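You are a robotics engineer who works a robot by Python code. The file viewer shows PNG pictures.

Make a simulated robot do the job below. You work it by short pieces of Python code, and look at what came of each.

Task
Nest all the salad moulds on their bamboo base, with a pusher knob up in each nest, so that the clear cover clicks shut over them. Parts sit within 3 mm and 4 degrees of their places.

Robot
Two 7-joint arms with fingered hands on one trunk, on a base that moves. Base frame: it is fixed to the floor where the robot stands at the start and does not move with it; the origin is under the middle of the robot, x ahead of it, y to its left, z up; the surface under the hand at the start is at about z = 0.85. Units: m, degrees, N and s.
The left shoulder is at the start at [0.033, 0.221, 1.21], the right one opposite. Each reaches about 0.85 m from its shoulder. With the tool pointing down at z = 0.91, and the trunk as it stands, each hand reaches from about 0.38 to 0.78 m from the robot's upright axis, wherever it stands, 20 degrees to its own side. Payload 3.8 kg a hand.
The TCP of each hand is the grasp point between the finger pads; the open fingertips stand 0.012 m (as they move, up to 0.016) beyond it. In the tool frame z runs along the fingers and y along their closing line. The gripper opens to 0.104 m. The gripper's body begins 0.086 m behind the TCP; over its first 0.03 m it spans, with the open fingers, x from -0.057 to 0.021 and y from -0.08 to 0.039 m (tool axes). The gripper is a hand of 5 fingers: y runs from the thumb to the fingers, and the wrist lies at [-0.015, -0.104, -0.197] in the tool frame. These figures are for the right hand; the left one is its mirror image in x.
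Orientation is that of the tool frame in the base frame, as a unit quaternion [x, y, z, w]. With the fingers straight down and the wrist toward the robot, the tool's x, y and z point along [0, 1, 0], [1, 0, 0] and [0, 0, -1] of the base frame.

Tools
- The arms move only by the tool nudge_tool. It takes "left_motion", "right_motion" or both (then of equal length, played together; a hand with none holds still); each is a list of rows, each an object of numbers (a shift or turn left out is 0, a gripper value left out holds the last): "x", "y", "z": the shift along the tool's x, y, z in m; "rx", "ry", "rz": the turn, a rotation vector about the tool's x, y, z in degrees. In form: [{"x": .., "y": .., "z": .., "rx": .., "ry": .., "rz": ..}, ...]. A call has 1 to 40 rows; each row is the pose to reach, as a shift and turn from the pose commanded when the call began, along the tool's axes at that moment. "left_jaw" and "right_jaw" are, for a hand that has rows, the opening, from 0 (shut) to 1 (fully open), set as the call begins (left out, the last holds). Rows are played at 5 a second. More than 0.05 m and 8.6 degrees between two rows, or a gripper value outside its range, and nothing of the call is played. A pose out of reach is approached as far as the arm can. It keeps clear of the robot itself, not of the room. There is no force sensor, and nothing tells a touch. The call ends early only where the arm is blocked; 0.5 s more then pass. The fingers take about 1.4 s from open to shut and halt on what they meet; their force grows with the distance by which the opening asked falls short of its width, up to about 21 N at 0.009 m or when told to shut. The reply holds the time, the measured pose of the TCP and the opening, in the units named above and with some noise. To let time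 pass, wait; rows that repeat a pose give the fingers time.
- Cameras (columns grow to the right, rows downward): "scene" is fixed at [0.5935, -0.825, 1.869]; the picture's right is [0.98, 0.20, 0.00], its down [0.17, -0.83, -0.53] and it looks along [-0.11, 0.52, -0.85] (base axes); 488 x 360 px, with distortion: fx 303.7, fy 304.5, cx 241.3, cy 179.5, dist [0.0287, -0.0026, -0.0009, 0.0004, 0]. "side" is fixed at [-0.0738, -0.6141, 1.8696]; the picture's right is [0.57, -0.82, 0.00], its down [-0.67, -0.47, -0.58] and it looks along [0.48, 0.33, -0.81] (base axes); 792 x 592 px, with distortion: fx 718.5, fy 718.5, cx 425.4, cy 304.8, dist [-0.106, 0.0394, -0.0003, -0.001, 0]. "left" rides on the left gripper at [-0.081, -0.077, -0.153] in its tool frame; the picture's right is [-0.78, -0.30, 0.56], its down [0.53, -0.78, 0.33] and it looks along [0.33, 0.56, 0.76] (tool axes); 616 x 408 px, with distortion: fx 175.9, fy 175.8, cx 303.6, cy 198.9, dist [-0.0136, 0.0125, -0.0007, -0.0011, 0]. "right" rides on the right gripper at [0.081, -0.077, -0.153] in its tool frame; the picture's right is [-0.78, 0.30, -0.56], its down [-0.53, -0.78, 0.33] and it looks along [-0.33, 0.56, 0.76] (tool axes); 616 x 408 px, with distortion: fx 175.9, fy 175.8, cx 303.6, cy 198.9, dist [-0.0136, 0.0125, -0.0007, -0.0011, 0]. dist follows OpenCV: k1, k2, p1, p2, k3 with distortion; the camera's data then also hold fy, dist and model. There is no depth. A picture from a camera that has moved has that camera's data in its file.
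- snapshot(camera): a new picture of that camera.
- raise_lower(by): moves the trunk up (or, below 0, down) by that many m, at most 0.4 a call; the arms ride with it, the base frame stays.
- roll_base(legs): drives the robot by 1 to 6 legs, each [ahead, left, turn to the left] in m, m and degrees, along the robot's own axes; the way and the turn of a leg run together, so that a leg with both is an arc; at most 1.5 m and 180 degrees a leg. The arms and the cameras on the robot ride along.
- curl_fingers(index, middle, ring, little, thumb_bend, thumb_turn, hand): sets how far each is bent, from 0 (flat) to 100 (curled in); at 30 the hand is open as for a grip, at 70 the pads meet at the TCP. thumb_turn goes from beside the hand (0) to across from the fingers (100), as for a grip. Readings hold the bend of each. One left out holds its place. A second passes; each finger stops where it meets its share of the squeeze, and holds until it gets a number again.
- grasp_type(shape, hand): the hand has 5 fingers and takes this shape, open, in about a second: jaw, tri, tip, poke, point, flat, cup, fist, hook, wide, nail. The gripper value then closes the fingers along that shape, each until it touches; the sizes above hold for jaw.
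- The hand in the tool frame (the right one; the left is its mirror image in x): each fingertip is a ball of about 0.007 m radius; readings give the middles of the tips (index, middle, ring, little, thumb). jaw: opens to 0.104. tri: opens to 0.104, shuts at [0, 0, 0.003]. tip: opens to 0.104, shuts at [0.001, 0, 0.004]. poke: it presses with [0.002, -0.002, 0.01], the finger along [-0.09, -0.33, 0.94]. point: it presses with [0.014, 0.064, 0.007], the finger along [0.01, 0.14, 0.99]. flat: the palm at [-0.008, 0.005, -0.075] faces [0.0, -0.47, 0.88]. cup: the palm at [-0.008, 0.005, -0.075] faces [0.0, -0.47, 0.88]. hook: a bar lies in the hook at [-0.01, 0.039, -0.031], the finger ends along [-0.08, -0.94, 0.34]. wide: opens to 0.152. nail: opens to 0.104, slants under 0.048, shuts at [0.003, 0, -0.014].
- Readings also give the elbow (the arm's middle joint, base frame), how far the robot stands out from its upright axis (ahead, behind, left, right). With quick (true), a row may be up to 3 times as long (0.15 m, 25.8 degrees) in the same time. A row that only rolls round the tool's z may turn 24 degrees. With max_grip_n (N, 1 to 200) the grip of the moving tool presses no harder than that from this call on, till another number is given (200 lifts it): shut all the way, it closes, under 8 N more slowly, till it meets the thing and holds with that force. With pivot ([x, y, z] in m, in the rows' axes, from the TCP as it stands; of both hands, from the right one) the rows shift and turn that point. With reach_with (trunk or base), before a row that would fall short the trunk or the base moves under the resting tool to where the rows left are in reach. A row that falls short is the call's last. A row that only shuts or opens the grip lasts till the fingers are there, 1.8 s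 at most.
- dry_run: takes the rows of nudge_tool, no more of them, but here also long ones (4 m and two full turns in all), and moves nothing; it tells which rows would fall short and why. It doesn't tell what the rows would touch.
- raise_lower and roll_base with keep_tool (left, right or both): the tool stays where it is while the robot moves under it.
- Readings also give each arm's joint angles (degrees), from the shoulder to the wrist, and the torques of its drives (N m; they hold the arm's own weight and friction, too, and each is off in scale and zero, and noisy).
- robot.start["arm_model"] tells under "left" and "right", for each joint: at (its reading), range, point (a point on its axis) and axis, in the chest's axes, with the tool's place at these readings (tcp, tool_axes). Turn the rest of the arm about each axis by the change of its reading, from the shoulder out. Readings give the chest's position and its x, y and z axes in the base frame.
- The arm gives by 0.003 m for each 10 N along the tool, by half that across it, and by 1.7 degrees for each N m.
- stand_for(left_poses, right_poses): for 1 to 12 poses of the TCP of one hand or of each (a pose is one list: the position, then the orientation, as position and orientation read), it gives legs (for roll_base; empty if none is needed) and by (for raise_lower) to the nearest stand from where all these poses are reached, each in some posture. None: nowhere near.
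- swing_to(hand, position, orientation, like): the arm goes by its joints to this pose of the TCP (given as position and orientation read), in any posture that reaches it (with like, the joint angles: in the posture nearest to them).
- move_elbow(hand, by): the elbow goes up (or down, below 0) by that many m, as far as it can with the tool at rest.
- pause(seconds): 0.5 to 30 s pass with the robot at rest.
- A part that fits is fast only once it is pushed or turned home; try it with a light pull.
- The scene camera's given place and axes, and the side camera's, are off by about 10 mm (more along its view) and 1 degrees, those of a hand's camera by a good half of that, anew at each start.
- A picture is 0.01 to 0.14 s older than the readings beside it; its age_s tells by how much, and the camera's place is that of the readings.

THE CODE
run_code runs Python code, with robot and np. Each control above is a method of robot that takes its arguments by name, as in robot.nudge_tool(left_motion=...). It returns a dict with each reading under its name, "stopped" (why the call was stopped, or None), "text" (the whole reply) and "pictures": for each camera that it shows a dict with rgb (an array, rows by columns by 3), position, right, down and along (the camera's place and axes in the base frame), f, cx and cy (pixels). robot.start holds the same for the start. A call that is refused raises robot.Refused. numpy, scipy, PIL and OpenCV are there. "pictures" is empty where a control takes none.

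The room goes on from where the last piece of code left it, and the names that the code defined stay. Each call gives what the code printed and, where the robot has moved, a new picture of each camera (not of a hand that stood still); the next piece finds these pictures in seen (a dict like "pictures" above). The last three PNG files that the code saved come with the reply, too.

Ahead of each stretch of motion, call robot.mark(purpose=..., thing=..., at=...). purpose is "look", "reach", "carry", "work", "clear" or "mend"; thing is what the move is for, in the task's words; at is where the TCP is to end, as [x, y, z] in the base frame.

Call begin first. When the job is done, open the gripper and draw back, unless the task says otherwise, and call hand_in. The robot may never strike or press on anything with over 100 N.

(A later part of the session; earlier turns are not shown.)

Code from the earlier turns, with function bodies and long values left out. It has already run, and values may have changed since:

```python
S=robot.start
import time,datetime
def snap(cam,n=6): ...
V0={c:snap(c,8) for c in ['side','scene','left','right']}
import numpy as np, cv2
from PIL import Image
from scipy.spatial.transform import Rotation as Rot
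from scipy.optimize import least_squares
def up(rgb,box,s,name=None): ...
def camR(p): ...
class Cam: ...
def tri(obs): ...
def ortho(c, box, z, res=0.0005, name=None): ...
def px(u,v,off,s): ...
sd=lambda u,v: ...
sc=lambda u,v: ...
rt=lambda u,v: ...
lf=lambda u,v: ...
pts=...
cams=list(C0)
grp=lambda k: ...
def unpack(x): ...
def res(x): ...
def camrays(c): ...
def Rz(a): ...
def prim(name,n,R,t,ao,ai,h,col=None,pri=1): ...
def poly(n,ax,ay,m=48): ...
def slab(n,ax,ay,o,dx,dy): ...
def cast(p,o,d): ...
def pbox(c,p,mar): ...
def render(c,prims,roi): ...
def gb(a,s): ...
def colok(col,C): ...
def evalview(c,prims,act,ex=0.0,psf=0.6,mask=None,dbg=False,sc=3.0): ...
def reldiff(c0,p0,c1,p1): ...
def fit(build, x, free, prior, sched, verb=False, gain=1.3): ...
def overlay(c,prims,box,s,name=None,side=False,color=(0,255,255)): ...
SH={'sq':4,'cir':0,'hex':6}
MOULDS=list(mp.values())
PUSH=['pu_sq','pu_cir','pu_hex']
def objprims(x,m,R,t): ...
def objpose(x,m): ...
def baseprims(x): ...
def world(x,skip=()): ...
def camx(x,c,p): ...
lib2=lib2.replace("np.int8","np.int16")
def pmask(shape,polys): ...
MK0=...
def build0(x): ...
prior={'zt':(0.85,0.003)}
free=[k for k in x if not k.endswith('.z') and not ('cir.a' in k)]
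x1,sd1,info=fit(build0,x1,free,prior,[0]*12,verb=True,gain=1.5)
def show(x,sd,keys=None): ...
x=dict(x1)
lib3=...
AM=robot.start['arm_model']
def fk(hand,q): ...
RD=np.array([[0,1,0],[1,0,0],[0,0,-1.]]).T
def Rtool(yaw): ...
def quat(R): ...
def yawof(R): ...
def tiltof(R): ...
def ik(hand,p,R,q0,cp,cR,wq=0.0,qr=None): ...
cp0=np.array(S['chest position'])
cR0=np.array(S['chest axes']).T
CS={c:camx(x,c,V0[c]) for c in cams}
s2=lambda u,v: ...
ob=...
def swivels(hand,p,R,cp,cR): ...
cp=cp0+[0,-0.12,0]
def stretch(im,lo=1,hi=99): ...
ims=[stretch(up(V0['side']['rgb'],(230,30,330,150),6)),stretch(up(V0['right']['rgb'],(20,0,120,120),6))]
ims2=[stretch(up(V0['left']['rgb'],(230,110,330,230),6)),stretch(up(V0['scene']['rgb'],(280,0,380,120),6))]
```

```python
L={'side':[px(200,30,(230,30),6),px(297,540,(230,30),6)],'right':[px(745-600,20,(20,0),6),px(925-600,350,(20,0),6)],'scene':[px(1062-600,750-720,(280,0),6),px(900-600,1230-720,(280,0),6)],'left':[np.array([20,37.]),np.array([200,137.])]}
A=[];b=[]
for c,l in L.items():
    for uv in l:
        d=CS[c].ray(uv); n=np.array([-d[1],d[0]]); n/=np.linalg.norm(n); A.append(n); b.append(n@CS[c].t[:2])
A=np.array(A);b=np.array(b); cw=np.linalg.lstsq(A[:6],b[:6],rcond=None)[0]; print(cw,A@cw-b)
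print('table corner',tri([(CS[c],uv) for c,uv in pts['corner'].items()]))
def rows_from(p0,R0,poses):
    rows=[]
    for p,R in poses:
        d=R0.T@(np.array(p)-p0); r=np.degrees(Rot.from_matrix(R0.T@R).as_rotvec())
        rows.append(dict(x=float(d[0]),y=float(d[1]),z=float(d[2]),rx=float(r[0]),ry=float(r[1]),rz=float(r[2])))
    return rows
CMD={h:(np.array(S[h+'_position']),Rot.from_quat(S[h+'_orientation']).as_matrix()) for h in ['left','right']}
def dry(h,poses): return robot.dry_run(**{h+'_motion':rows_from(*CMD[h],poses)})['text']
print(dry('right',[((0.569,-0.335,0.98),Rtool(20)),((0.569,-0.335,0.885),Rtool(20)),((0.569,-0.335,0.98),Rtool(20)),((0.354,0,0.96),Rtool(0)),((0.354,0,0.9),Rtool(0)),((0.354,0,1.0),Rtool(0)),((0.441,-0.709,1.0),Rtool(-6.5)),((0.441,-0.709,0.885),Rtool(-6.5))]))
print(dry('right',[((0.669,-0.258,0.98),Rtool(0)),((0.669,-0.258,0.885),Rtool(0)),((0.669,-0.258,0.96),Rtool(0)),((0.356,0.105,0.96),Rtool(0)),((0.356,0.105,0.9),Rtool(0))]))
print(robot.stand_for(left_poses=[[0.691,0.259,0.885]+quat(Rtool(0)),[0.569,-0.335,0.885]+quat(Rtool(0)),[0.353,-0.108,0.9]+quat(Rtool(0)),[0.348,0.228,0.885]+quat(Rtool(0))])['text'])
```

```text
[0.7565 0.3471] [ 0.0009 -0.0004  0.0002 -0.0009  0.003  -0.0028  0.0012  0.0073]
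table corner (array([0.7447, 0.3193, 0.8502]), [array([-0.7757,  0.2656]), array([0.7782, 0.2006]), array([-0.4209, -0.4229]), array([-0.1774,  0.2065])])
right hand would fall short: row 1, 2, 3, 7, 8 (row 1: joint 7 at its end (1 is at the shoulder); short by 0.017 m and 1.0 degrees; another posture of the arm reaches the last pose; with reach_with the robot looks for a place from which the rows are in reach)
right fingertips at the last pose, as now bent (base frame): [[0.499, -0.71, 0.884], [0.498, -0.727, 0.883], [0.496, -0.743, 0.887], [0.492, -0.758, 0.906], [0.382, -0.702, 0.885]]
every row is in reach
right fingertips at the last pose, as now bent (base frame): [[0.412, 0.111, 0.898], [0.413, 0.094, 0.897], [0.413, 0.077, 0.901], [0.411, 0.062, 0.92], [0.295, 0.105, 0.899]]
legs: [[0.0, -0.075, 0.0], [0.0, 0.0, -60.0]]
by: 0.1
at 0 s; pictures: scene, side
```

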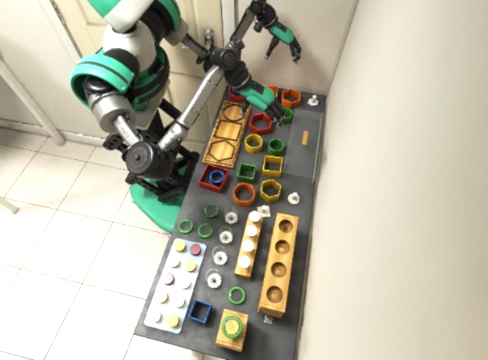

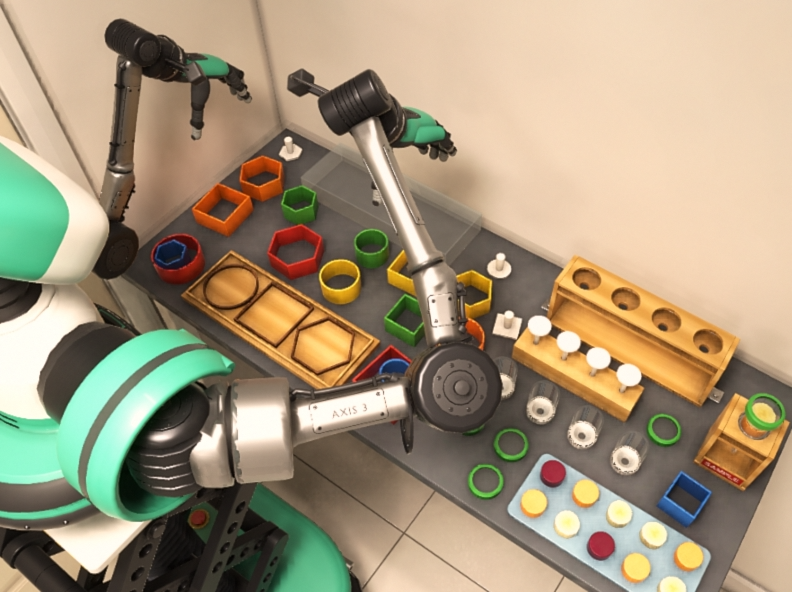

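```python
for cp in (cp0+[0,-0.2,0.07],):
  for h,n,p,yw in [('left','pusq',(0.569,-0.335,0.885),-10),('left','pusq',(0.569,-0.335,0.98),-10),('left','redsq',(0.359,-0.242,0.885),-7),('left','orcir',(0.485,-0.291,0.885),-20),('left','nsq',(0.354,0.0,0.9),0),('left','nsq',(0.354,0.0,0.96),0),('left','nsq',(0.354,0.0,0.96),-30),('left','nhex',(0.353,-0.108,0.9),0),('left','ncir',(0.356,0.105,0.9),0),('left','redcir',(0.348,0.228,0.885),0),('left','orsq',(0.484,0.246,0.885),6),('left','orhex',(0.589,0.24,0.885),8),('left','puhex',(0.691,0.259,0.885),0),('left','pucir',(0.669,-0.258,0.885),-25),('left','cover',(0.674,-0.01,0.91),0),
   ('right','blsq',(0.441,-0.709,0.885),-6.5),('right','nsq',(0.354,0,0.9),90),('right','nsq',(0.354,0,0.96),90),('right','ncir',(0.356,0.105,0.9),70),('right','pucir',(0.669,-0.258,0.885),10)]:
    print(h,n,yw,p[2])
    for o in swivels(h,p,Rtool(yw),cp,cR0)[:4]: print('   ',o)
```

```text
left pusq -10 0.885
left pusq -10 0.98
left redsq -7 0.885
    ([4, 5, -48, 116, -21, -83, 39], [0.05, 0.02, 0.99])
    ([29, 20, -68, 116, -3, -89, 64], [0.16, 0.09, 1.03])
left orcir -20 0.885
    ([36, 5, -55, 88, 7, -72, 37], [0.2, 0.02, 1.04])
left nsq 0 0.9
    ([-21, 5, -2, 137, 0, -75, 6], [-0.07, 0.04, 1.0])
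    ([-20, 20, -7, 137, 4, -74, 20], [-0.05, 0.12, 1.02])
    ([-17, 35, -12, 137, 7, -73, 34], [-0.03, 0.18, 1.04])
    ([-11, 50, -20, 137, 10, -71, 49], [0.01, 0.24, 1.08])
left nsq 0 0.96
    ([-15, 5, -2, 144, 1, -88, 5], [-0.04, 0.04, 1.0])
    ([-14, 20, -5, 144, 7, -87, 19], [-0.03, 0.12, 1.01])
    ([-12, 35, -9, 144, 13, -84, 33], [-0.01, 0.18, 1.04])
    ([-8, 50, -14, 144, 18, -81, 46], [0.02, 0.24, 1.09])
left nsq -30 0.96
    ([-10, 5, 9, 140, 27, -92, -26], [-0.01, 0.05, 0.99])
    ([-12, 20, 5, 140, 34, -85, -14], [-0.02, 0.12, 1.01])
    ([-13, 35, 2, 140, 40, -77, -3], [-0.01, 0.19, 1.04])
    ([-14, 50, -1, 140, 44, -68, 8], [0.0, 0.24, 1.09])
left nhex 0 0.9
    ([-15, 5, -25, 133, -18, -79, 22], [-0.04, 0.03, 1.0])
    ([-6, 20, -32, 133, -12, -83, 37], [0.0, 0.11, 1.0])
    ([7, 35, -44, 133, -3, -85, 54], [0.06, 0.17, 1.03])
    ([43, 50, -79, 133, 10, -83, 82], [0.17, 0.23, 1.12])
left ncir 0 0.9
    ([-19, 5, 19, 133, 19, -75, -10], [-0.06, 0.06, 1.0])
    ([-24, 20, 15, 133, 23, -70, 4], [-0.07, 0.13, 1.03])
    ([-28, 35, 12, 133, 26, -64, 17], [-0.07, 0.19, 1.07])
    ([-31, 50, 10, 133, 27, -58, 32], [-0.05, 0.25, 1.11])
left redcir 0 0.885
    ([-10, 5, 39, 119, 33, -79, -31], [-0.02, 0.06, 0.99])
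    ([-21, 20, 33, 119, 41, -68, -17], [-0.06, 0.14, 1.03])
    ([-32, 35, 29, 119, 47, -57, -5], [-0.08, 0.2, 1.08])
    ([-43, 50, 29, 119, 50, -46, 8], [-0.08, 0.25, 1.14])
left orsq 6 0.885
    ([17, 5, 35, 96, 15, -77, -29], [0.12, 0.06, 1.0])
    ([9, 20, 23, 96, 26, -71, -14], [0.08, 0.13, 1.01])
    ([3, 35, 13, 96, 36, -64, -1], [0.06, 0.19, 1.04])
    ([1, 50, 2, 96, 43, -55, 11], [0.05, 0.24, 1.09])
left orhex 8 0.885
    ([37, 5, 34, 71, 3, -68, -28], [0.21, 0.06, 1.05])
    ([30, 20, 14, 71, 19, -65, -12], [0.18, 0.13, 1.05])
    ([29, 35, -5, 71, 33, -59, 2], [0.16, 0.19, 1.07])
    ([35, 50, -30, 71, 47, -50, 15], [0.16, 0.23, 1.12])
left puhex 0 0.885
left pucir -25 0.885
left cover 0 0.91
    ([45, 5, -11, 61, 6, -64, 8], [0.24, 0.04, 1.08])
    ([52, 20, -39, 61, 26, -59, 24], [0.26, 0.1, 1.11])
right blsq -6.5 0.885
    ([20, 5, 48, 95, 17, -81, -42], [0.13, -0.47, 1.01])
    ([6, 20, 34, 95, 31, -73, -25], [0.07, -0.54, 1.01])
    ([-3, 35, 24, 95, 43, -64, -12], [0.03, -0.6, 1.05])
    ([-11, 50, 16, 95, 52, -53, 0], [0.01, -0.65, 1.1])
right nsq 90 0.9
    ([57, 5, -80, 85, 62, -56, -17], [0.27, -0.42, 1.11])
right nsq 90 0.96
    ([60, 5, -75, 91, 63, -63, -13], [0.28, -0.42, 1.12])
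right ncir 70 0.9
right pucir 10 0.885
    ([54, 5, -42, 50, 21, -55, 21], [0.27, -0.43, 1.11])
at 0 s; pictures: none, as the robot has not moved
```

```python
lib2=lib2.replace("I=gb(c.rgb.astype(np.float32),ex)[Y0:Y1,X0:X1];","GA=GAM[0]; I=gb((255*((c.rgb.astype(np.float32)+8)/263)**GA).astype(np.float32),ex)[Y0:Y1,X0:X1];")
lib2=lib2.replace("Sy=synth(); r=I-Sy\n","Sy=synth(); r=I-Sy\n    ung=lambda a:263*(np.maximum(a,1e-3)/255)**(1/GA)-8\n    mid=np.maximum((I+Sy)/2,255*(35/263)**GA); dg=(263/255/GA*(mid/255)**(1/GA-1)).astype(np.float32); r=r*dg\n")
lib2=lib2.replace("colok(p['col'],co[m])","colok(p['col'],ung(co[m]))")
lib2=lib2.replace("JI=JI[nz].reshape(-1,11).astype(float);","JI=JI[nz].reshape(-1,11).astype(float)*dg[y0:y1,x0:x1].reshape(-1,3)[nz].reshape(-1,1);")
lib2=lib2.replace("dict(roi=roi,I=I,Sy=Sy,","dict(roi=roi,I=ung(I),Sy=ung(Sy),")
lib2=lib2.replace("_rays={}","_rays=globals().get('_rays',{}); GAM=globals().get('GAM',[1.0])")
open('lib2.py','w').write(lib2); exec(lib2)
W=world(x)
for g in (1.0,1.6,2.2):
    GAM[0]=g
    for c in ['left','right','side']:
        o=[]
        for psf in (0.35,0.5,0.65,0.8):
            e=evalview(CS[c],W,range(len(W)),0,psf,MK0[c]); o.append(np.average([v[3] for i,v in e.items() if W[i]['pri']==2],weights=[v[2] for i,v in e.items() if W[i]['pri']==2]))
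        print(g,c,np.round(o,2))
GAM[0]=1.0
e,D=evalview(CS['left'],W,range(len(W)),0,0.6,None,dbg=True)
X0_,Y0_=D['roi'][:2]; f=lambda a:up(np.clip(a,0,255).astype(np.uint8),(430-X0_,100-Y0_,610-X0_,280-Y0_),3)
Image.fromarray(np.hstack([f(D['I']),f(D['Sy']),f(128+3*(D['I']-D['Sy']))])).save('a.png')
```

```text
1.0 left [7.69 5.57 4.59 4.74]
1.0 right [7.49 5.66 4.8  5.11]
1.0 side [6.72 5.33 5.01 5.59]
1.6 left [7.68 5.63 5.07 5.58]
1.6 right [7.22 5.38 4.87 5.53]
1.6 side [6.61 5.29 5.23 5.97]
2.2 left [7.96 6.15 6.42 7.37]
2.2 right [7.22 5.49 5.69 6.79]
2.2 side [6.74 5.59 6.04 7.05]
at 0 s; pictures: a.png
```

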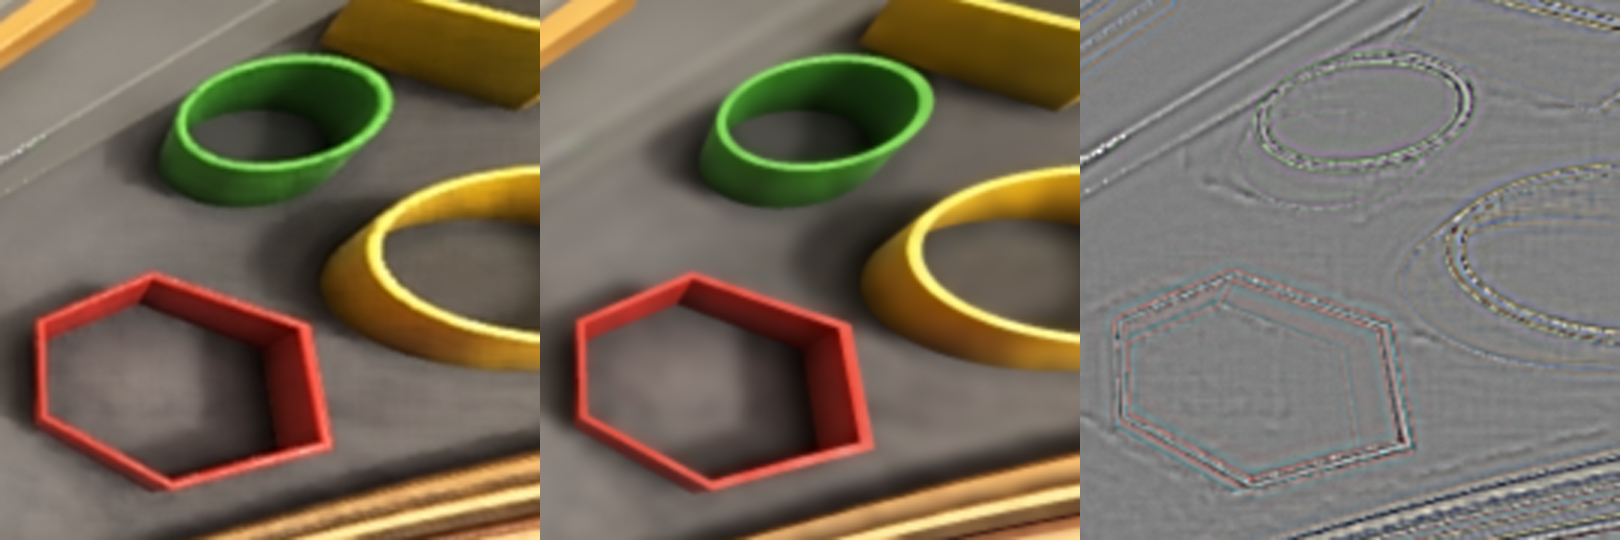

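```python
lib2=lib2.replace("GA=GAM[0]; I=gb((255*((c.rgb.astype(np.float32)+8)/263)**GA).astype(np.float32),ex)[Y0:Y1,X0:X1];","GA=1.0; I=c.rgb.astype(np.float32); Yl=I@np.array([.299,.587,.114],np.float32); I=I+(gb(Yl,LB[0])-Yl)[...,None]; I=gb(np.maximum((I+8)*np.float32(255/263),0),ex)[Y0:Y1,X0:X1];")
lib2=lib2.replace("GAM=globals().get('GAM',[1.0])","LB=globals().get('LB',[0.0])")
open('lib2.py','w').write(lib2); exec(lib2)
for lb in (0.5,0.7,0.9):
    LB[0]=lb
    for c in cams:
        o=[]
        for psf in (0.65,0.8,0.95,1.1):
            e=evalview(CS[c],W,range(len(W)),0,psf,MK0[c]); o.append(np.average([v[3] for i,v in e.items() if W[i]['pri']==2],weights=[v[2] for i,v in e.items() if W[i]['pri']==2]))
        print(lb,c,np.round(o,2))
```

```text
0.5 side [3.96 4.15 4.78 5.61]
0.5 scene [5.99 6.26 7.16 8.2 ]
0.5 left [3.81 3.55 3.88 4.55]
0.5 right [4.11 3.92 4.43 5.21]
0.7 side [3.46 3.14 3.39 4.02]
0.7 scene [5.33 4.99 5.38 6.16]
0.7 left [3.49 2.76 2.66 3.06]
0.7 right [3.87 3.19 3.2  3.68]
0.9 side [3.36 2.79 2.65 3.01]
0.9 scene [4.98 4.41 4.39 4.9 ]
0.9 left [3.5  2.57 2.07 2.11]
0.9 right [3.87 3.01 2.62 2.74]
at 0 s; pictures: none, as the robot has not moved
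```

```python
LB[0]=0.7
def build0(x):
    W=world(x); return [(camx(x,c,V0[c]),W,range(len(W)),MK0[c],0.88) for c in cams]
x,sd1,info=fit(build0,x,free,prior,[0]*14,gain=1.5)
show(x,sd1)
lib4=r'''
def mkpath(p0,R0,wps,acc=0.014):
    # wps: (pos,R,step per row on the way to it,corner radius at it)
    Q=[np.zeros(6)]; V=[]; RAD=[]
    for p,R,v,rad in wps:
        Q.append(np.r_[np.array(p,float)-p0,Rot.from_matrix(R@R0.T).as_rotvec()]); V.append(v); RAD.append(rad)
    Q=np.array(Q); ln=lambda d:max(np.linalg.norm(d[:3]),0.36*np.linalg.norm(d[3:]),1e-7)
    P=[Q[0]]; PV=[V[0]]; cur=Q[0]
    for i in range(1,len(Q)):
        a=Q[i]-Q[i-1]; la=ln(a)
        if i<len(Q)-1 and RAD[i-1]>0:
            b=Q[i+1]-Q[i]; lb=ln(b); ra=min(RAD[i-1],ln(Q[i]-cur)); rb=min(RAD[i-1]*2,lb*0.5)
            A=Q[i]-a*ra/la; B=Q[i]+b*rb/lb
        else: A=B=Q[i]
        n=int(ln(A-cur)/0.001)+2
        for s in np.linspace(0,1,n)[1:]: P.append(cur+(A-cur)*s); PV.append(V[i-1])
        if A is not B and ln(B-A)>1e-6:
            for s in np.linspace(0,1,30)[1:]: P.append((1-s)**2*A+2*s*(1-s)*Q[i]+s*s*B); PV.append(V[i-1]*(1-s)+V[i]*s)
        cur=B
    P=np.array(P); ds=np.array([ln(d) for d in np.diff(P,axis=0)]); v=np.array(PV,float); v[0]=v[-1]=0.002
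    for i in range(1,len(v)): v[i]=min(v[i],np.sqrt(v[i-1]**2+2*acc*ds[i-1]))
    for i in range(len(v)-2,-1,-1): v[i]=min(v[i],np.sqrt(v[i+1]**2+2*acc*ds[i]))
    T=np.r_[0,np.cumsum(2*ds/(v[1:]+v[:-1]))]; n=max(int(np.ceil(T[-1])),1); out=[]
    for t in np.arange(1,n+1)*T[-1]/n:
        q=np.array([np.interp(t,T,P[:,j]) for j in range(6)]); out.append((p0+q[:3],Rot.from_rotvec(q[3:]).as_matrix()@R0))
    return out
def rpose(r,h): return np.array(r[h+'_position']),Rot.from_quat(r[h+'_orientation']).as_matrix()
def rep(r,h):
    p,R=rpose(r,h); cp,cR=CMD[h]
    print(f"t={r['time']} {h} stopped={r['stopped']} p={p} yaw={yawof(R):.2f} tilt={np.round(tiltof(R),2)} err_mm={np.round((p-cp)*1000,1)} err_deg={np.round(np.degrees(Rot.from_matrix(R@cR.T).as_rotvec()),2)} w={r[h+'_width']} q={np.round(r[h+'_joint angles']).astype(int).tolist()} elbow={r[h+'_elbow']}")
LOG=globals().get('LOG',[])
def go(h,wps,jaw=None,hold=0,force=None,check=True,**kw):
    global LAST
    poses=mkpath(*CMD[h],wps) if wps else [CMD[h]]
    poses=[CMD[h]]*hold+poses; rows=rows_from(*CMD[h],poses); assert len(rows)<=40,len(rows)
    if check and wps and 'reach_with' not in kw:
        t=robot.dry_run(**{h+'_motion':rows})['text']
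        if not t.startswith('every row'): raise RuntimeError(t)
    a={h+'_motion':rows}; a.update(kw)
    if jaw is not None: a[h+'_jaw']=float(np.clip(jaw/0.104,0,1))
    if force is not None: a['max_grip_n']=force
    r=robot.nudge_tool(**a); CMD[h]=poses[-1]; LAST=r; LOG.append({k:v for k,v in r.items() if k!='pictures'}); rep(r,h)
    if r['stopped']: print(r['text'].split('\n')[0:3]); raise RuntimeError('stopped: '+str(r['stopped']))
    return r
'''
open('lib4.py','w').write(lib4); exec(lib4)
hov=np.array([0.562,-0.328,1.03])
sw=swivels('right',hov,Rtool(35),cp0,cR0); print(sw)
q0=np.array(S['right_joint angles']); 
for q1,_ in sw[1:3]:
    print(q1)
    for s in np.linspace(0,1,7):
        P,Q,pj,_=fk('right',q0+(np.array(q1)-q0)*s); print('  ',cR0@P+cp0,cR0@pj[5]+cp0,cR0@pj[3]+cp0)
```

```text
zt=852.0(2.3); h=38.2(0.2); wall=3.4(0.0); a_blu=26.2(0.1); a_gre=30.5(0.1); a_yel=35.0(0.1); a_ora=39.6(0.2); a_red=44.1(0.2); red_hex.x=482.6(2.2); red_hex.y=59.7(2.0); red_hex.a=-3.79d(0.20); gre_hex.x=575.1(2.3); gre_hex.y=130.0(2.2); gre_hex.a=0.42d(0.44); gre_cir.x=566.0(2.1); gre_cir.y=-48.6(2.0); yel_cir.x=474.3(2.1); yel_cir.y=-49.7(1.9); ora_hex.x=589.4(2.5); ora_hex.y=240.5(2.4); ora_hex.a=7.92d(0.28); ora_sq.x=483.7(2.4); ora_sq.y=246.3(2.4); ora_sq.a=6.28d(0.21); red_cir.x=347.9(2.4); red_cir.y=227.8(2.4); blu_hex.x=342.3(2.4); blu_hex.y=235.7(2.4); blu_hex.a=4.76d(0.36); yel_sq.x=567.9(2.1); yel_sq.y=-143.1(2.0); yel_sq.a=3.69d(0.20); gre_sq.x=475.3(2.1); gre_sq.y=-197.2(2.0); gre_sq.a=0.71d(0.36); yel_hex.x=578.4(2.2); yel_hex.y=-252.9(2.1); yel_hex.a=-0.58d(0.45); ora_cir.x=485.6(2.1); ora_cir.y=-291.1(2.1); red_sq.x=359.1(2.1); red_sq.y=-245.6(2.1); red_sq.a=-7.42d(0.22); blu_cir.x=370.6(2.1); blu_cir.y=-244.9(2.1); blu_sq.x=441.6(2.7); blu_sq.y=-709.0(3.3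); blu_sq.a=-6.59d(0.31); pu_hex.x=691.6(2.6); pu_hex.y=259.1(2.6); pu_hex.a=-8.03d(0.67); pu_cir.x=669.3(2.3); pu_cir.y=-258.0(2.2); pu_sq.x=569.2(2.2); pu_sq.y=-334.5(2.2); pu_sq.a=18.64d(0.40); pa=21.6(0.1); pt=3.4(0.2); kr=7.9(0.1); kh=36.8(0.3); base.x=354.7(2.2); base.y=-6.2(2.0); base.a=-0.70d(0.17); bx=63.4(0.3); by=171.7(0.7); bh=13.8(0.2); lx=56.6(0.2); ly=164.6(0.7); lw=3.2(0.0); lh=8.4(0.1); ra=45.5(0.2); rw=3.1(0.0); rh=6.8(0.1); y_cir=110.3(0.5); y_sq=7.8(0.1); y_hex=-102.3(0.4); cov.x=673.9(2.3); cov.y=-9.9(2.1); cov.a=-0.36d(0.45); hx=8.7(0.2); hy=34.0(0.2); hh=16.4(0.6); hz=47.5(0.8); side0=-6.4(2.9); side1=4.9(2.1); side2=2.6(4.9); side3=0.33d(0.03); side4=0.32d(0.10); side5=0.35d(0.14); scene0=0.8(3.1); scene1=4.0(2.6); scene2=9.0(4.8); scene3=-0.42d(0.07); scene4=-0.36d(0.11); scene5=-0.60d(0.16); left0=-0.0(2.1); left1=2.5(2.1); left2=12.4(2.3); left3=-0.46d(0.10); left4=0.28d(0.07); left5=-0.18d(0.13); right0=5.4(2.0); right1=-0.5(1.9); right2=-4.6(2.3); right3=0.26d(0.10); right4=-0.20d(0.07); right5=0.40d(0.13)
[([51, 5, 25, 88, 18, -112, -49], [0.26, -0.26, 1.03]), ([46, 20, 11, 88, 38, -105, -36], [0.23, -0.33, 1.03]), ([45, 35, -2, 88, 55, -95, -26], [0.21, -0.39, 1.05]), ([49, 50, -19, 88, 71, -83, -20], [0.19, -0.44, 1.09])]
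[46, 20, 11, 88, 38, -105, -36]
   [ 0.5095 -0.1684  1.1668] [ 0.405  -0.1834  1.364 ] [ 0.2506 -0.4171  1.1908]
   [ 0.4898 -0.0145  1.2726] [ 0.4188 -0.2013  1.3732] [ 0.2595 -0.4025  1.1669]
   [ 0.4789 -0.0304  1.4663] [ 0.4351 -0.2289  1.3729] [ 0.2641 -0.3878  1.1406]
   [ 0.5509 -0.2172  1.5552] [ 0.4529 -0.2651  1.3599] [ 0.2642 -0.3729  1.1125]
   [ 0.6529 -0.3972  1.4238] [ 0.4698 -0.3076  1.3317] [ 0.2594 -0.3578  1.0835]
   [ 0.669  -0.4188  1.182 ] [ 0.4824 -0.3536  1.2867] [ 0.2495 -0.3425  1.0542]
   [ 0.562  -0.3279  1.0269] [ 0.4864 -0.3994  1.2249] [ 0.2347 -0.3268  1.0255]
[45, 35, -2, 88, 55, -95, -26]
   [ 0.5095 -0.1684  1.1668] [ 0.405  -0.1834  1.364 ] [ 0.2506 -0.4171  1.1908]
   [ 0.4875 -0.026   1.2487] [ 0.4239 -0.2084  1.3614] [ 0.2519 -0.4118  1.1677]
   [ 0.4903 -0.0324  1.4229] [ 0.4427 -0.2391  1.3518] [ 0.2503 -0.4067  1.1437]
   [ 0.5755 -0.1956  1.5086] [ 0.4601 -0.2748  1.3341] [ 0.2454 -0.4019  1.1192]
   [ 0.6752 -0.3641  1.3929] [ 0.4743 -0.3148  1.3077] [ 0.2372 -0.3972  1.0947]
   [ 0.679  -0.3995  1.1724] [ 0.4834 -0.3577  1.2724] [ 0.2256 -0.3927  1.0705]
   [ 0.5638 -0.3309  1.0318] [ 0.4851 -0.4024  1.2285] [ 0.2106 -0.3882  1.0472]
at 0 s; pictures: none, as the robot has not moved
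```

```python
hov=np.array([0.51,-0.325,1.04])
sw=swivels('right',hov,Rtool(30),cp0,cR0); print(sw)
robot.mark(purpose='reach',thing='square pusher',at=[0.569,-0.335,0.888])
r=robot.grasp_type(shape='tri',hand='right'); print(r['text'])
try:
    r=robot.swing_to(hand='right',position=hov.tolist(),orientation=quat(Rtool(30)),like=sw[2][0]); CMD['right']=(hov,Rtool(30)); print(r['text']); LAST=r
except robot.Refused as e: print('refused',e)
```

```text
[([38, 20, 15, 104, 39, -110, -28], [0.21, -0.33, 1.0]), ([35, 35, 6, 104, 54, -101, -18], [0.18, -0.39, 1.02]), ([35, 50, -4, 104, 67, -89, -11], [0.15, -0.44, 1.06]), ([47, 70, -29, 104, 83, -71, -6], [0.13, -0.49, 1.14])]
time: 0.9
left_position: [0.5233, 0.2281, 1.0822]
left_orientation: [0.707, 0.707, -0.001, 0.0]
left_width: 0.1034
left_shape: jaw
left_bend: [30.0, 30.0, 30.0, 30.0, 30.0, 97.0]
left_fingertips: [[-0.0058, 0.0582, 0.0033], [0.0103, 0.0589, 0.004], [0.0277, 0.0601, 0.0002], [0.043, 0.057, -0.0187], [0.0003, -0.0591, 0.002]]
left_joint angles: [43.6, 6.1, 0.3, 113.1, 6.8, -115.1, 2.4]
left_joint torques: [13.08, 2.06, 0.46, 4.86, -0.09, 0.39, 0.03]
left_elbow: [0.2387, 0.251, 1.0039]
right_position: [0.5105, -0.168, 1.1656]
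right_orientation: [0.708, 0.707, 0.001, 0.0]
right_width: 0.102
right_shape: tri
right_bend: [31.0, 30.0, 92.0, 92.0, 30.0, 97.0]
right_fingertips: [[0.0074, 0.0586, 0.0027], [-0.0093, 0.0585, 0.0042], [-0.025, -0.0073, -0.0492], [-0.036, -0.0091, -0.0555], [0.0002, -0.0584, 0.0018]]
right_joint angles: [84.6, 46.4, -51.7, 110.1, -118.6, 100.4, -129.6]
right_joint torques: [12.49, 0.55, 5.96, 0.2, -0.53, -0.6, 0.03]
right_elbow: [0.2507, -0.4183, 1.1927]
trunk travel left (down, up): [-0.284, 0.172]
robot x, y, heading: [-0.0025, 0.0006, 0.1]
stands out: [0.599, 0.316, 0.307, 0.495]
chest position: [-0.0072, -0.0005, 1.2134]
chest axes: [[0.9968, 0.0, -0.0794], [0.0, 1.0, 0.0], [0.0794, 0.0, 0.9968]]
time: 6.0
left_position: [0.5233, 0.2278, 1.0821]
left_orientation: [0.707, 0.707, -0.001, 0.0]
left_width: 0.1034
left_shape: jaw
left_bend: [30.0, 30.0, 30.0, 30.0, 30.0, 97.0]
left_fingertips: [[-0.0058, 0.0582, 0.0033], [0.0103, 0.0589, 0.004], [0.0277, 0.0601, 0.0002], [0.043, 0.057, -0.0187], [0.0003, -0.0591, 0.002]]
left_joint angles: [43.5, 6.1, 0.3, 113.1, 6.8, -115.1, 2.4]
left_joint torques: [13.13, 2.26, 0.5, 4.94, -0.11, 0.41, 0.05]
left_elbow: [0.241, 0.2519, 1.0008]
right_position: [0.5102, -0.3257, 1.0397]
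right_orientation: [0.501, 0.865, -0.003, 0.001]
right_width: 0.102
right_shape: tri
right_bend: [31.0, 30.0, 95.0, 96.0, 30.0, 97.0]
right_fingertips: [[0.0074, 0.0586, 0.0027], [-0.0093, 0.0585, 0.0042], [-0.0248, -0.007, -0.0549], [-0.0364, -0.0081, -0.0609], [-0.0007, -0.0599, 0.0021]]
right_joint angles: [35.3, 52.3, -6.2, 103.8, 68.2, -87.1, -10.3]
right_joint torques: [10.73, 7.74, 5.06, 3.29, 0.16, 0.61, 0.06]
right_elbow: [0.1494, -0.4512, 1.0711]
trunk travel left (down, up): [-0.284, 0.172]
robot x, y, heading: [-0.0025, 0.0006, 0.1]
stands out: [0.599, 0.316, 0.307, 0.525]
chest position: [-0.0072, -0.0005, 1.2138]
chest axes: [[0.9969, 0.0, -0.079], [0.0, 1.0, 0.0], [0.079, 0.0, 0.9969]]
at 6 s; pictures: scene, right, side
```

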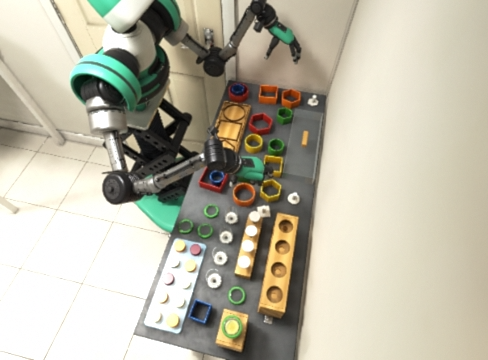

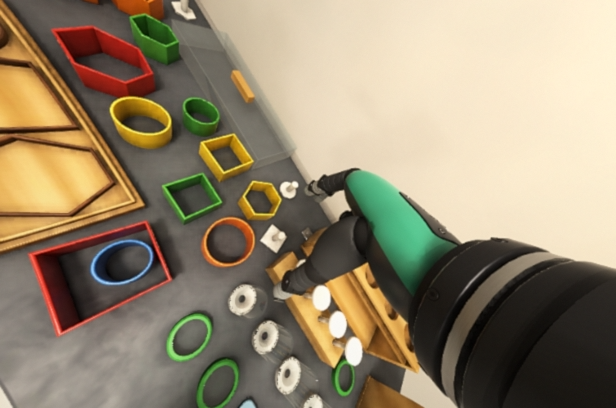

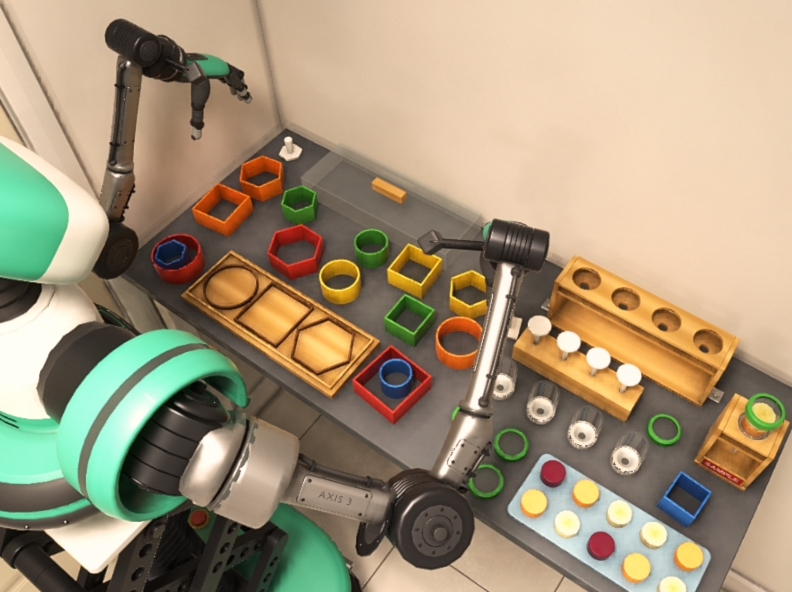

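```python
lib5=r'''
def mount_from(p,r,h):
    tp,tR=rpose(r,h); return tR.T@(np.array(p['position'])-tp),tR.T@camR(p)
def toolof(c,h):
    R=c.R@MOUNT[h][1].T; return c.t-R@MOUNT[h][0],R
def addview(cam,n=4,pic=None,mask=None,r=None):
    p=pic if pic is not None else snap(cam,n); r=r or LAST
    v=dict(cam=cam,pic=p,id='v%d_'%len(VIEWS),where=dict(WHERE),mask=mask,c0=Cam(p),r={k:q for k,q in r.items() if k!='pictures'})
    VIEWS.append(v)
    if cam in('left','right'):
        for j in range(6): x[v['id']+str(j)]=0.0; prior[v['id']+str(j)]=(0,0.0003 if j<3 else 0.001)
        if mask is None: v['mask']=handmask(v)
    return v
def vtool(x,v):
    p,R=toolof(v['c0'],v['cam']); d=np.array([x[v['id']+str(j)] for j in range(6)])
    return p+d[:3],Rot.from_rotvec(d[3:]).as_matrix()@R
def vcam(x,v):
    c=v['cam']; d=[x[f'{c}{j}'] for j in range(6)]
    if c in('side','scene'): return v['c0'].mod(d)
    p,R=vtool(x,v); k=v['c0'].mod(np.zeros(6)); k.t=p+R@MOUNT[c][0]; k.R=R@MOUNT[c][1]; k.apply(d); return k
def handmask(v):
    h=v['cam']; sg=1 if h=='right' else -1; c=vcam(x,v); p,R=vtool(x,v); T=np.array(v['r'][h+'_fingertips']); m=np.zeros(c.rgb.shape[:2],np.uint8)
    def caps(a,b,ra,rb):
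        for s in np.linspace(0,1,14):
            X=p+R@(np.array(a)*(1-s)+np.array(b)*s); uv=c.proj(X); rr=c.fx*(ra*(1-s)+rb*s)/max(((X-c.t)@c.R)[2],0.02)
            cv2.circle(m,(int(round(uv[0])),int(round(uv[1]))),int(round(rr)),1,-1)
    for i in range(4):
        K=np.array([T[i][0],0.028,-0.06]); d=T[i]-K; mid=(K+T[i])/2+np.array([0,d[2],-d[1]])*(0.16 if T[i][2]>-0.02 else 0.0)
        if T[i][2]<=-0.02: mid=np.array([T[i][0],0.018,-0.028])
        caps(T[i],mid,0.0075,0.009); caps(mid,K,0.009,0.01)
    B=np.array([-0.003*sg,-0.035,-0.085]); d=T[4]-B; mid=(B+T[4])/2+np.array([0,-d[2],d[1]])*0.06
    caps(T[4],mid,0.008,0.013); caps(mid,B,0.013,0.017)
    m|=HANDPOLY[h]
    return m
def inhand(x,m,hk):
    return Rot.from_rotvec([x[hk+'3'],x[hk+'4'],x[hk+'5']]).as_matrix()@HAND0[hk],np.array([x[hk+'0'],x[hk+'1'],x[hk+'2']])
def vworld(x,v,only=None):
    P=baseprims(x,v['where'].get('base','base'))
    for m in MOULDS+PUSH+['cov']:
        if only is not None and m not in only: continue
        w=v['where'][m]
        if w is None: continue
        if '#' in w:
            tv=v if v['cam']==HANDOF[w] else v.get('tv')
            if tv is None: continue
            p,R=vtool(x,tv); Ro,to=inhand(x,m,w); R,t=R@Ro,p+R@to
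        else: R,t=objpose(x,w)
        P+=objprims(x,m,R,t) if m!='cov' else covprims(x,R,t)
    return P
def covprims(x,R,t): return [prim('handle',4,R,t+R[:,2]*x['hz'],(x['hx'],x['hy']),0,x['hh'],'wood',2)]
def baseprims(x,b='base'):
    R=Rz(x[b+'.a']); t=np.array([x[b+'.x'],x[b+'.y'],x['zt']]); T=t+[0,0,x['bh']]
    P=[prim('base',4,R,t,(x['bx'],x['by']),0,x['bh'],'wood',0),prim('lip',4,R,T,(x['lx'],x['ly']),(x['lx']-x['lw'],x['ly']-x['lw']),x['lh'],'wood',1)]
    for sh,n in SH.items(): P.append(prim('rib_'+sh,n,R,T+R[:,1]*x['y_'+sh],x['ra']+x['rw'],x['ra'],x['rh'],'rib',1))
    return P
def builder(vs,act=None,only=None):
    def b(x):
        out=[]
        for v in vs:
            P=vworld(x,v,only); a=v.get('act',act)
            out.append((vcam(x,v),P,[i for i,p in enumerate(P) if a is None or p['name'].rstrip('K') in a],v['mask'],0.88))
        return out
    return b
def vkeys(vs): return [v['id']+str(j) for v in vs if v['cam'] in('left','right') for j in range(6)]
def okeys(w): return [w+'.x',w+'.y']+([] if 'cir' in w else [w+'.a'])
def crop(v,X,rad,s=4,P=None,side=True,mask=True):
    c=vcam(x,v); uv=c.proj(np.array(X)); H,W_=c.rgb.shape[:2]; x0=int(np.clip(uv[0]-rad,0,W_-2*rad)); y0=int(np.clip(uv[1]-rad,0,H-2*rad)); box=(x0,y0,x0+2*rad,y0+2*rad)
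    im=overlay(c,P if P is not None else vworld(x,v),box,s,side=side)
    if mask and v['mask'] is not None:
        m=cv2.resize(v['mask'][box[1]:box[3],box[0]:box[2]],None,fx=s,fy=s,interpolation=cv2.INTER_NEAREST); e=cv2.morphologyEx(m,cv2.MORPH_GRADIENT,np.ones((2,2),np.uint8))>0
        im[:,-m.shape[1]:][e]=(255,0,255)
    return im
def save(im,n='a.png'): Image.fromarray(im).save(n)
'''
open('lib5.py','w').write(lib5); exec(lib5)
VIEWS=[]; HAND0={}; HANDOF={}; WHERE={m:m for m in MOULDS+PUSH+['cov']}; x['cov.z']=0.0
mr=[mount_from(S['pictures']['right'],S,'right'),mount_from(seen['right'],LAST,'right')]; ml=mount_from(S['pictures']['left'],S,'left')
print(mr,ml)
Mx=np.diag([-1.,1,1]); allm=mr+[(Mx@ml[0],Mx@ml[1]@Mx)]
tm=np.mean([m[0] for m in allm],0); Rm=Rot.from_matrix([m[1] for m in allm]).mean().as_matrix()
MOUNT={'right':(tm,Rm),'left':(Mx@tm,Mx@Rm@Mx)}; print(MOUNT)
HANDPOLY={'right':pmask((408,616),[[(343,178),(360,166),(400,185),(460,238),(510,234),(616,258),(616,408),(412,408),(410,318),(360,255),(352,215)]]),'left':pmask((408,616),[[(257,160),(243,148),(200,162),(97,232),(0,218),(0,408),(135,408),(160,340),(222,255),(232,205)]])}
for c in cams: addview(c,pic=V0[c],mask=MK0[c] if c in('side','scene') else None,r=S)
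addview('right',6)
addview('side',3,mask=pmask((592,792),[[(417,232),(484,232),(488,215),(552,225),(550,272),(522,272),(505,380),(492,412),(490,450),(470,500),(480,560),(300,560),(290,450),(430,465),(455,405),(488,300),(492,262),(480,255),(420,256)]]))
addview('scene',3,mask=pmask((360,488),[[(100,170),(130,175),(203,152),(205,137),(222,135),(222,125),(232,125),(232,145),(262,155),(276,165),(272,180),(240,186),(228,186),(215,172),(140,198),(100,205)]]))
x['wall']=0.0028; x['rh']=0.005; x['rw']=0.0026
camk=[f'{c}{j}' for c in cams for j in range(6)]
shape=['zt','h','a_blu','a_gre','a_yel','a_ora','a_red','pa','kr','kh','bx','by','bh','lx','ly','ra','y_cir','y_sq','y_hex','hx','hy','hh','hz']
objk=[k for m in MOULDS+PUSH+['cov','base'] for k in okeys(m)]
t0=time.time()
x,sd1,info=fit(builder(VIEWS),x,camk+shape+objk+vkeys(VIEWS),prior,[1.0]*3+[0]*7,gain=1.5,verb=True); print(time.time()-t0)
show(x,sd1)
v=VIEWS[4]; save(overlay(vcam(x,v),vworld(x,v),(0,0,400,400),3),'a.png'); save(crop(v,vtool(x,v)[0],100,3),'b.png'); save(crop(VIEWS[2],vtool(x,VIEWS[2])[0],100,3),'c.png')
```

```text
[(array([ 0.0819, -0.0767, -0.1535]), array([[-0.7749, -0.5366, -0.3339],
       [ 0.2983, -0.7763,  0.5553],
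       [-0.5572,  0.3308,  0.7616]])), (array([ 0.0809, -0.0765, -0.1525]), array([[-0.7773, -0.5352, -0.3307],
       [ 0.2968, -0.7754,  0.5573],
       [-0.5547,  0.3351,  0.7616]]))] (array([-0.0805, -0.0767, -0.1516]), array([[-0.7751,  0.5356,  0.3352],
       [-0.2964, -0.7768,  0.5557],
       [ 0.558 ,  0.3314,  0.7608]]))
{'right': (array([ 0.0811, -0.0766, -0.1525]), array([[-0.7758, -0.5358, -0.3333],
       [ 0.2972, -0.7762,  0.5561],
       [-0.5566,  0.3324,  0.7614]])), 'left': (array([-0.0811, -0.0766, -0.1525]), array([[-0.7758,  0.5358,  0.3333],
       [-0.2972, -0.7762,  0.5561],
       [ 0.5566,  0.3324,  0.7614]]))}
1.0 step side2 0.01587 chi 814.9
1.0 step side2 0.0047 chi 416.6
1.0 step scene2 0.00113 chi 214.7
0 step pu_hex.a -0.0064 chi 205.0
0 step side2 -0.00219 chi 95.7
0 step pu_sq.a 0.00118 chi 49.5
0 step pu_sq.a 0.0014 chi 27.2
0 step pu_hex.a -0.00092 chi 18.2
0 step pu_sq.a 0.00089 chi 12.9
0 step pu_sq.a -0.00105 chi 10.5
40.965195417404175
side0=-1.8(2.4); side1=1.2(1.5); side2=13.7(3.1); side3=0.31d(0.02); side4=0.12d(0.09); side5=0.40d(0.12); scene0=3.3(2.0); scene1=5.0(1.7); scene2=18.4(2.8); scene3=-0.30d(0.05); scene4=-0.31d(0.10); scene5=-0.64d(0.13); left0=1.1(1.6); left1=0.5(1.3); left2=14.3(1.9); left3=-0.33d(0.10); left4=0.19d(0.08); left5=-0.21d(0.13); right0=5.2(1.4); right1=-3.0(1.2); right2=-2.4(1.8); right3=0.31d(0.09); right4=-0.19d(0.07); right5=0.40d(0.12); zt=853.4(2.0); h=38.1(0.1); a_blu=25.6(0.1); a_gre=30.0(0.1); a_yel=34.5(0.1); a_ora=39.0(0.1); a_red=43.5(0.1); pa=21.4(0.1); kr=7.8(0.1); kh=36.7(0.2); bx=63.0(0.1); by=170.6(0.4); bh=14.9(0.1); lx=56.1(0.1); ly=163.9(0.4); ra=45.3(0.1); y_cir=109.2(0.2); y_sq=7.9(0.0); y_hex=-101.2(0.2); hx=8.7(0.1); hy=33.9(0.2); hh=16.4(0.4); hz=47.3(0.5); red_hex.x=485.5(1.3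); red_hex.y=59.3(1.2); red_hex.a=-3.74d(0.18); gre_hex.x=577.4(1.3); gre_hex.y=129.0(1.2); gre_hex.a=0.45d(0.36); gre_cir.x=568.2(1.0); gre_cir.y=-48.4(1.0); yel_cir.x=477.3(1.1); yel_cir.y=-49.3(1.1); ora_hex.x=591.6(1.5); ora_hex.y=238.9(1.3); ora_hex.a=8.01d(0.25); ora_sq.x=486.8(1.6); ora_sq.y=244.5(1.4); ora_sq.a=6.30d(0.19); red_cir.x=352.0(1.7); red_cir.y=226.0(1.6); blu_hex.x=346.6(1.7); blu_hex.y=233.8(1.6); blu_hex.a=4.76d(0.35); yel_sq.x=570.1(0.9); yel_sq.y=-142.2(0.9); yel_sq.a=3.63d(0.17); gre_sq.x=478.4(1.0); gre_sq.y=-196.0(1.1); gre_sq.a=0.70d(0.23); yel_hex.x=580.5(0.9); yel_hex.y=-251.1(0.9); yel_hex.a=-0.34d(0.31); ora_cir.x=488.6(1.0); ora_cir.y=-289.0(1.0); red_sq.x=363.1(1.2); red_sq.y=-244.2(1.3); red_sq.a=-7.45d(0.15); blu_cir.x=374.6(1.1); blu_cir.y=-243.3(1.2); blu_sq.x=445.0(1.6); blu_sq.y=-703.4(1.5); blu_sq.a=-6.49d(0.24); pu_sq.x=571.4(0.9); pu_sq.y=-332.0(0.9); pu_sq.a=18.64d(0.31); pu_cir.x=670.6(0.8); pu_cir.y=-256.0(0.8); pu_hex.x=693.1(1.5); pu_hex.y=257.5(1.3); pu_hex.a=-8.09d(0.58); cov.x=675.5(1.0); cov.y=-10.1(1.0); cov.a=-0.42d(0.35); base.x=358.9(1.3); base.y=-6.6(1.3); base.a=-0.67d(0.15); v2_0=0.0(0.3); v2_1=0.0(0.3); v2_2=-0.0(0.3); v2_3=-0.00d(0.06); v2_4=0.01d(0.06); v2_5=0.01d(0.06); v3_0=0.0(0.3); v3_1=-0.1(0.3); v3_2=-0.8(0.3); v3_3=-0.01d(0.04); v3_4=0.01d(0.04); v3_5=0.00d(0.04); v4_0=-0.0(0.3); v4_1=0.1(0.3); v4_2=0.8(0.3); v4_3=0.03d(0.04); v4_4=-0.00d(0.04); v4_5=-0.00d(0.04)
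at 6 s; pictures: a.png, b.png, c.png
```

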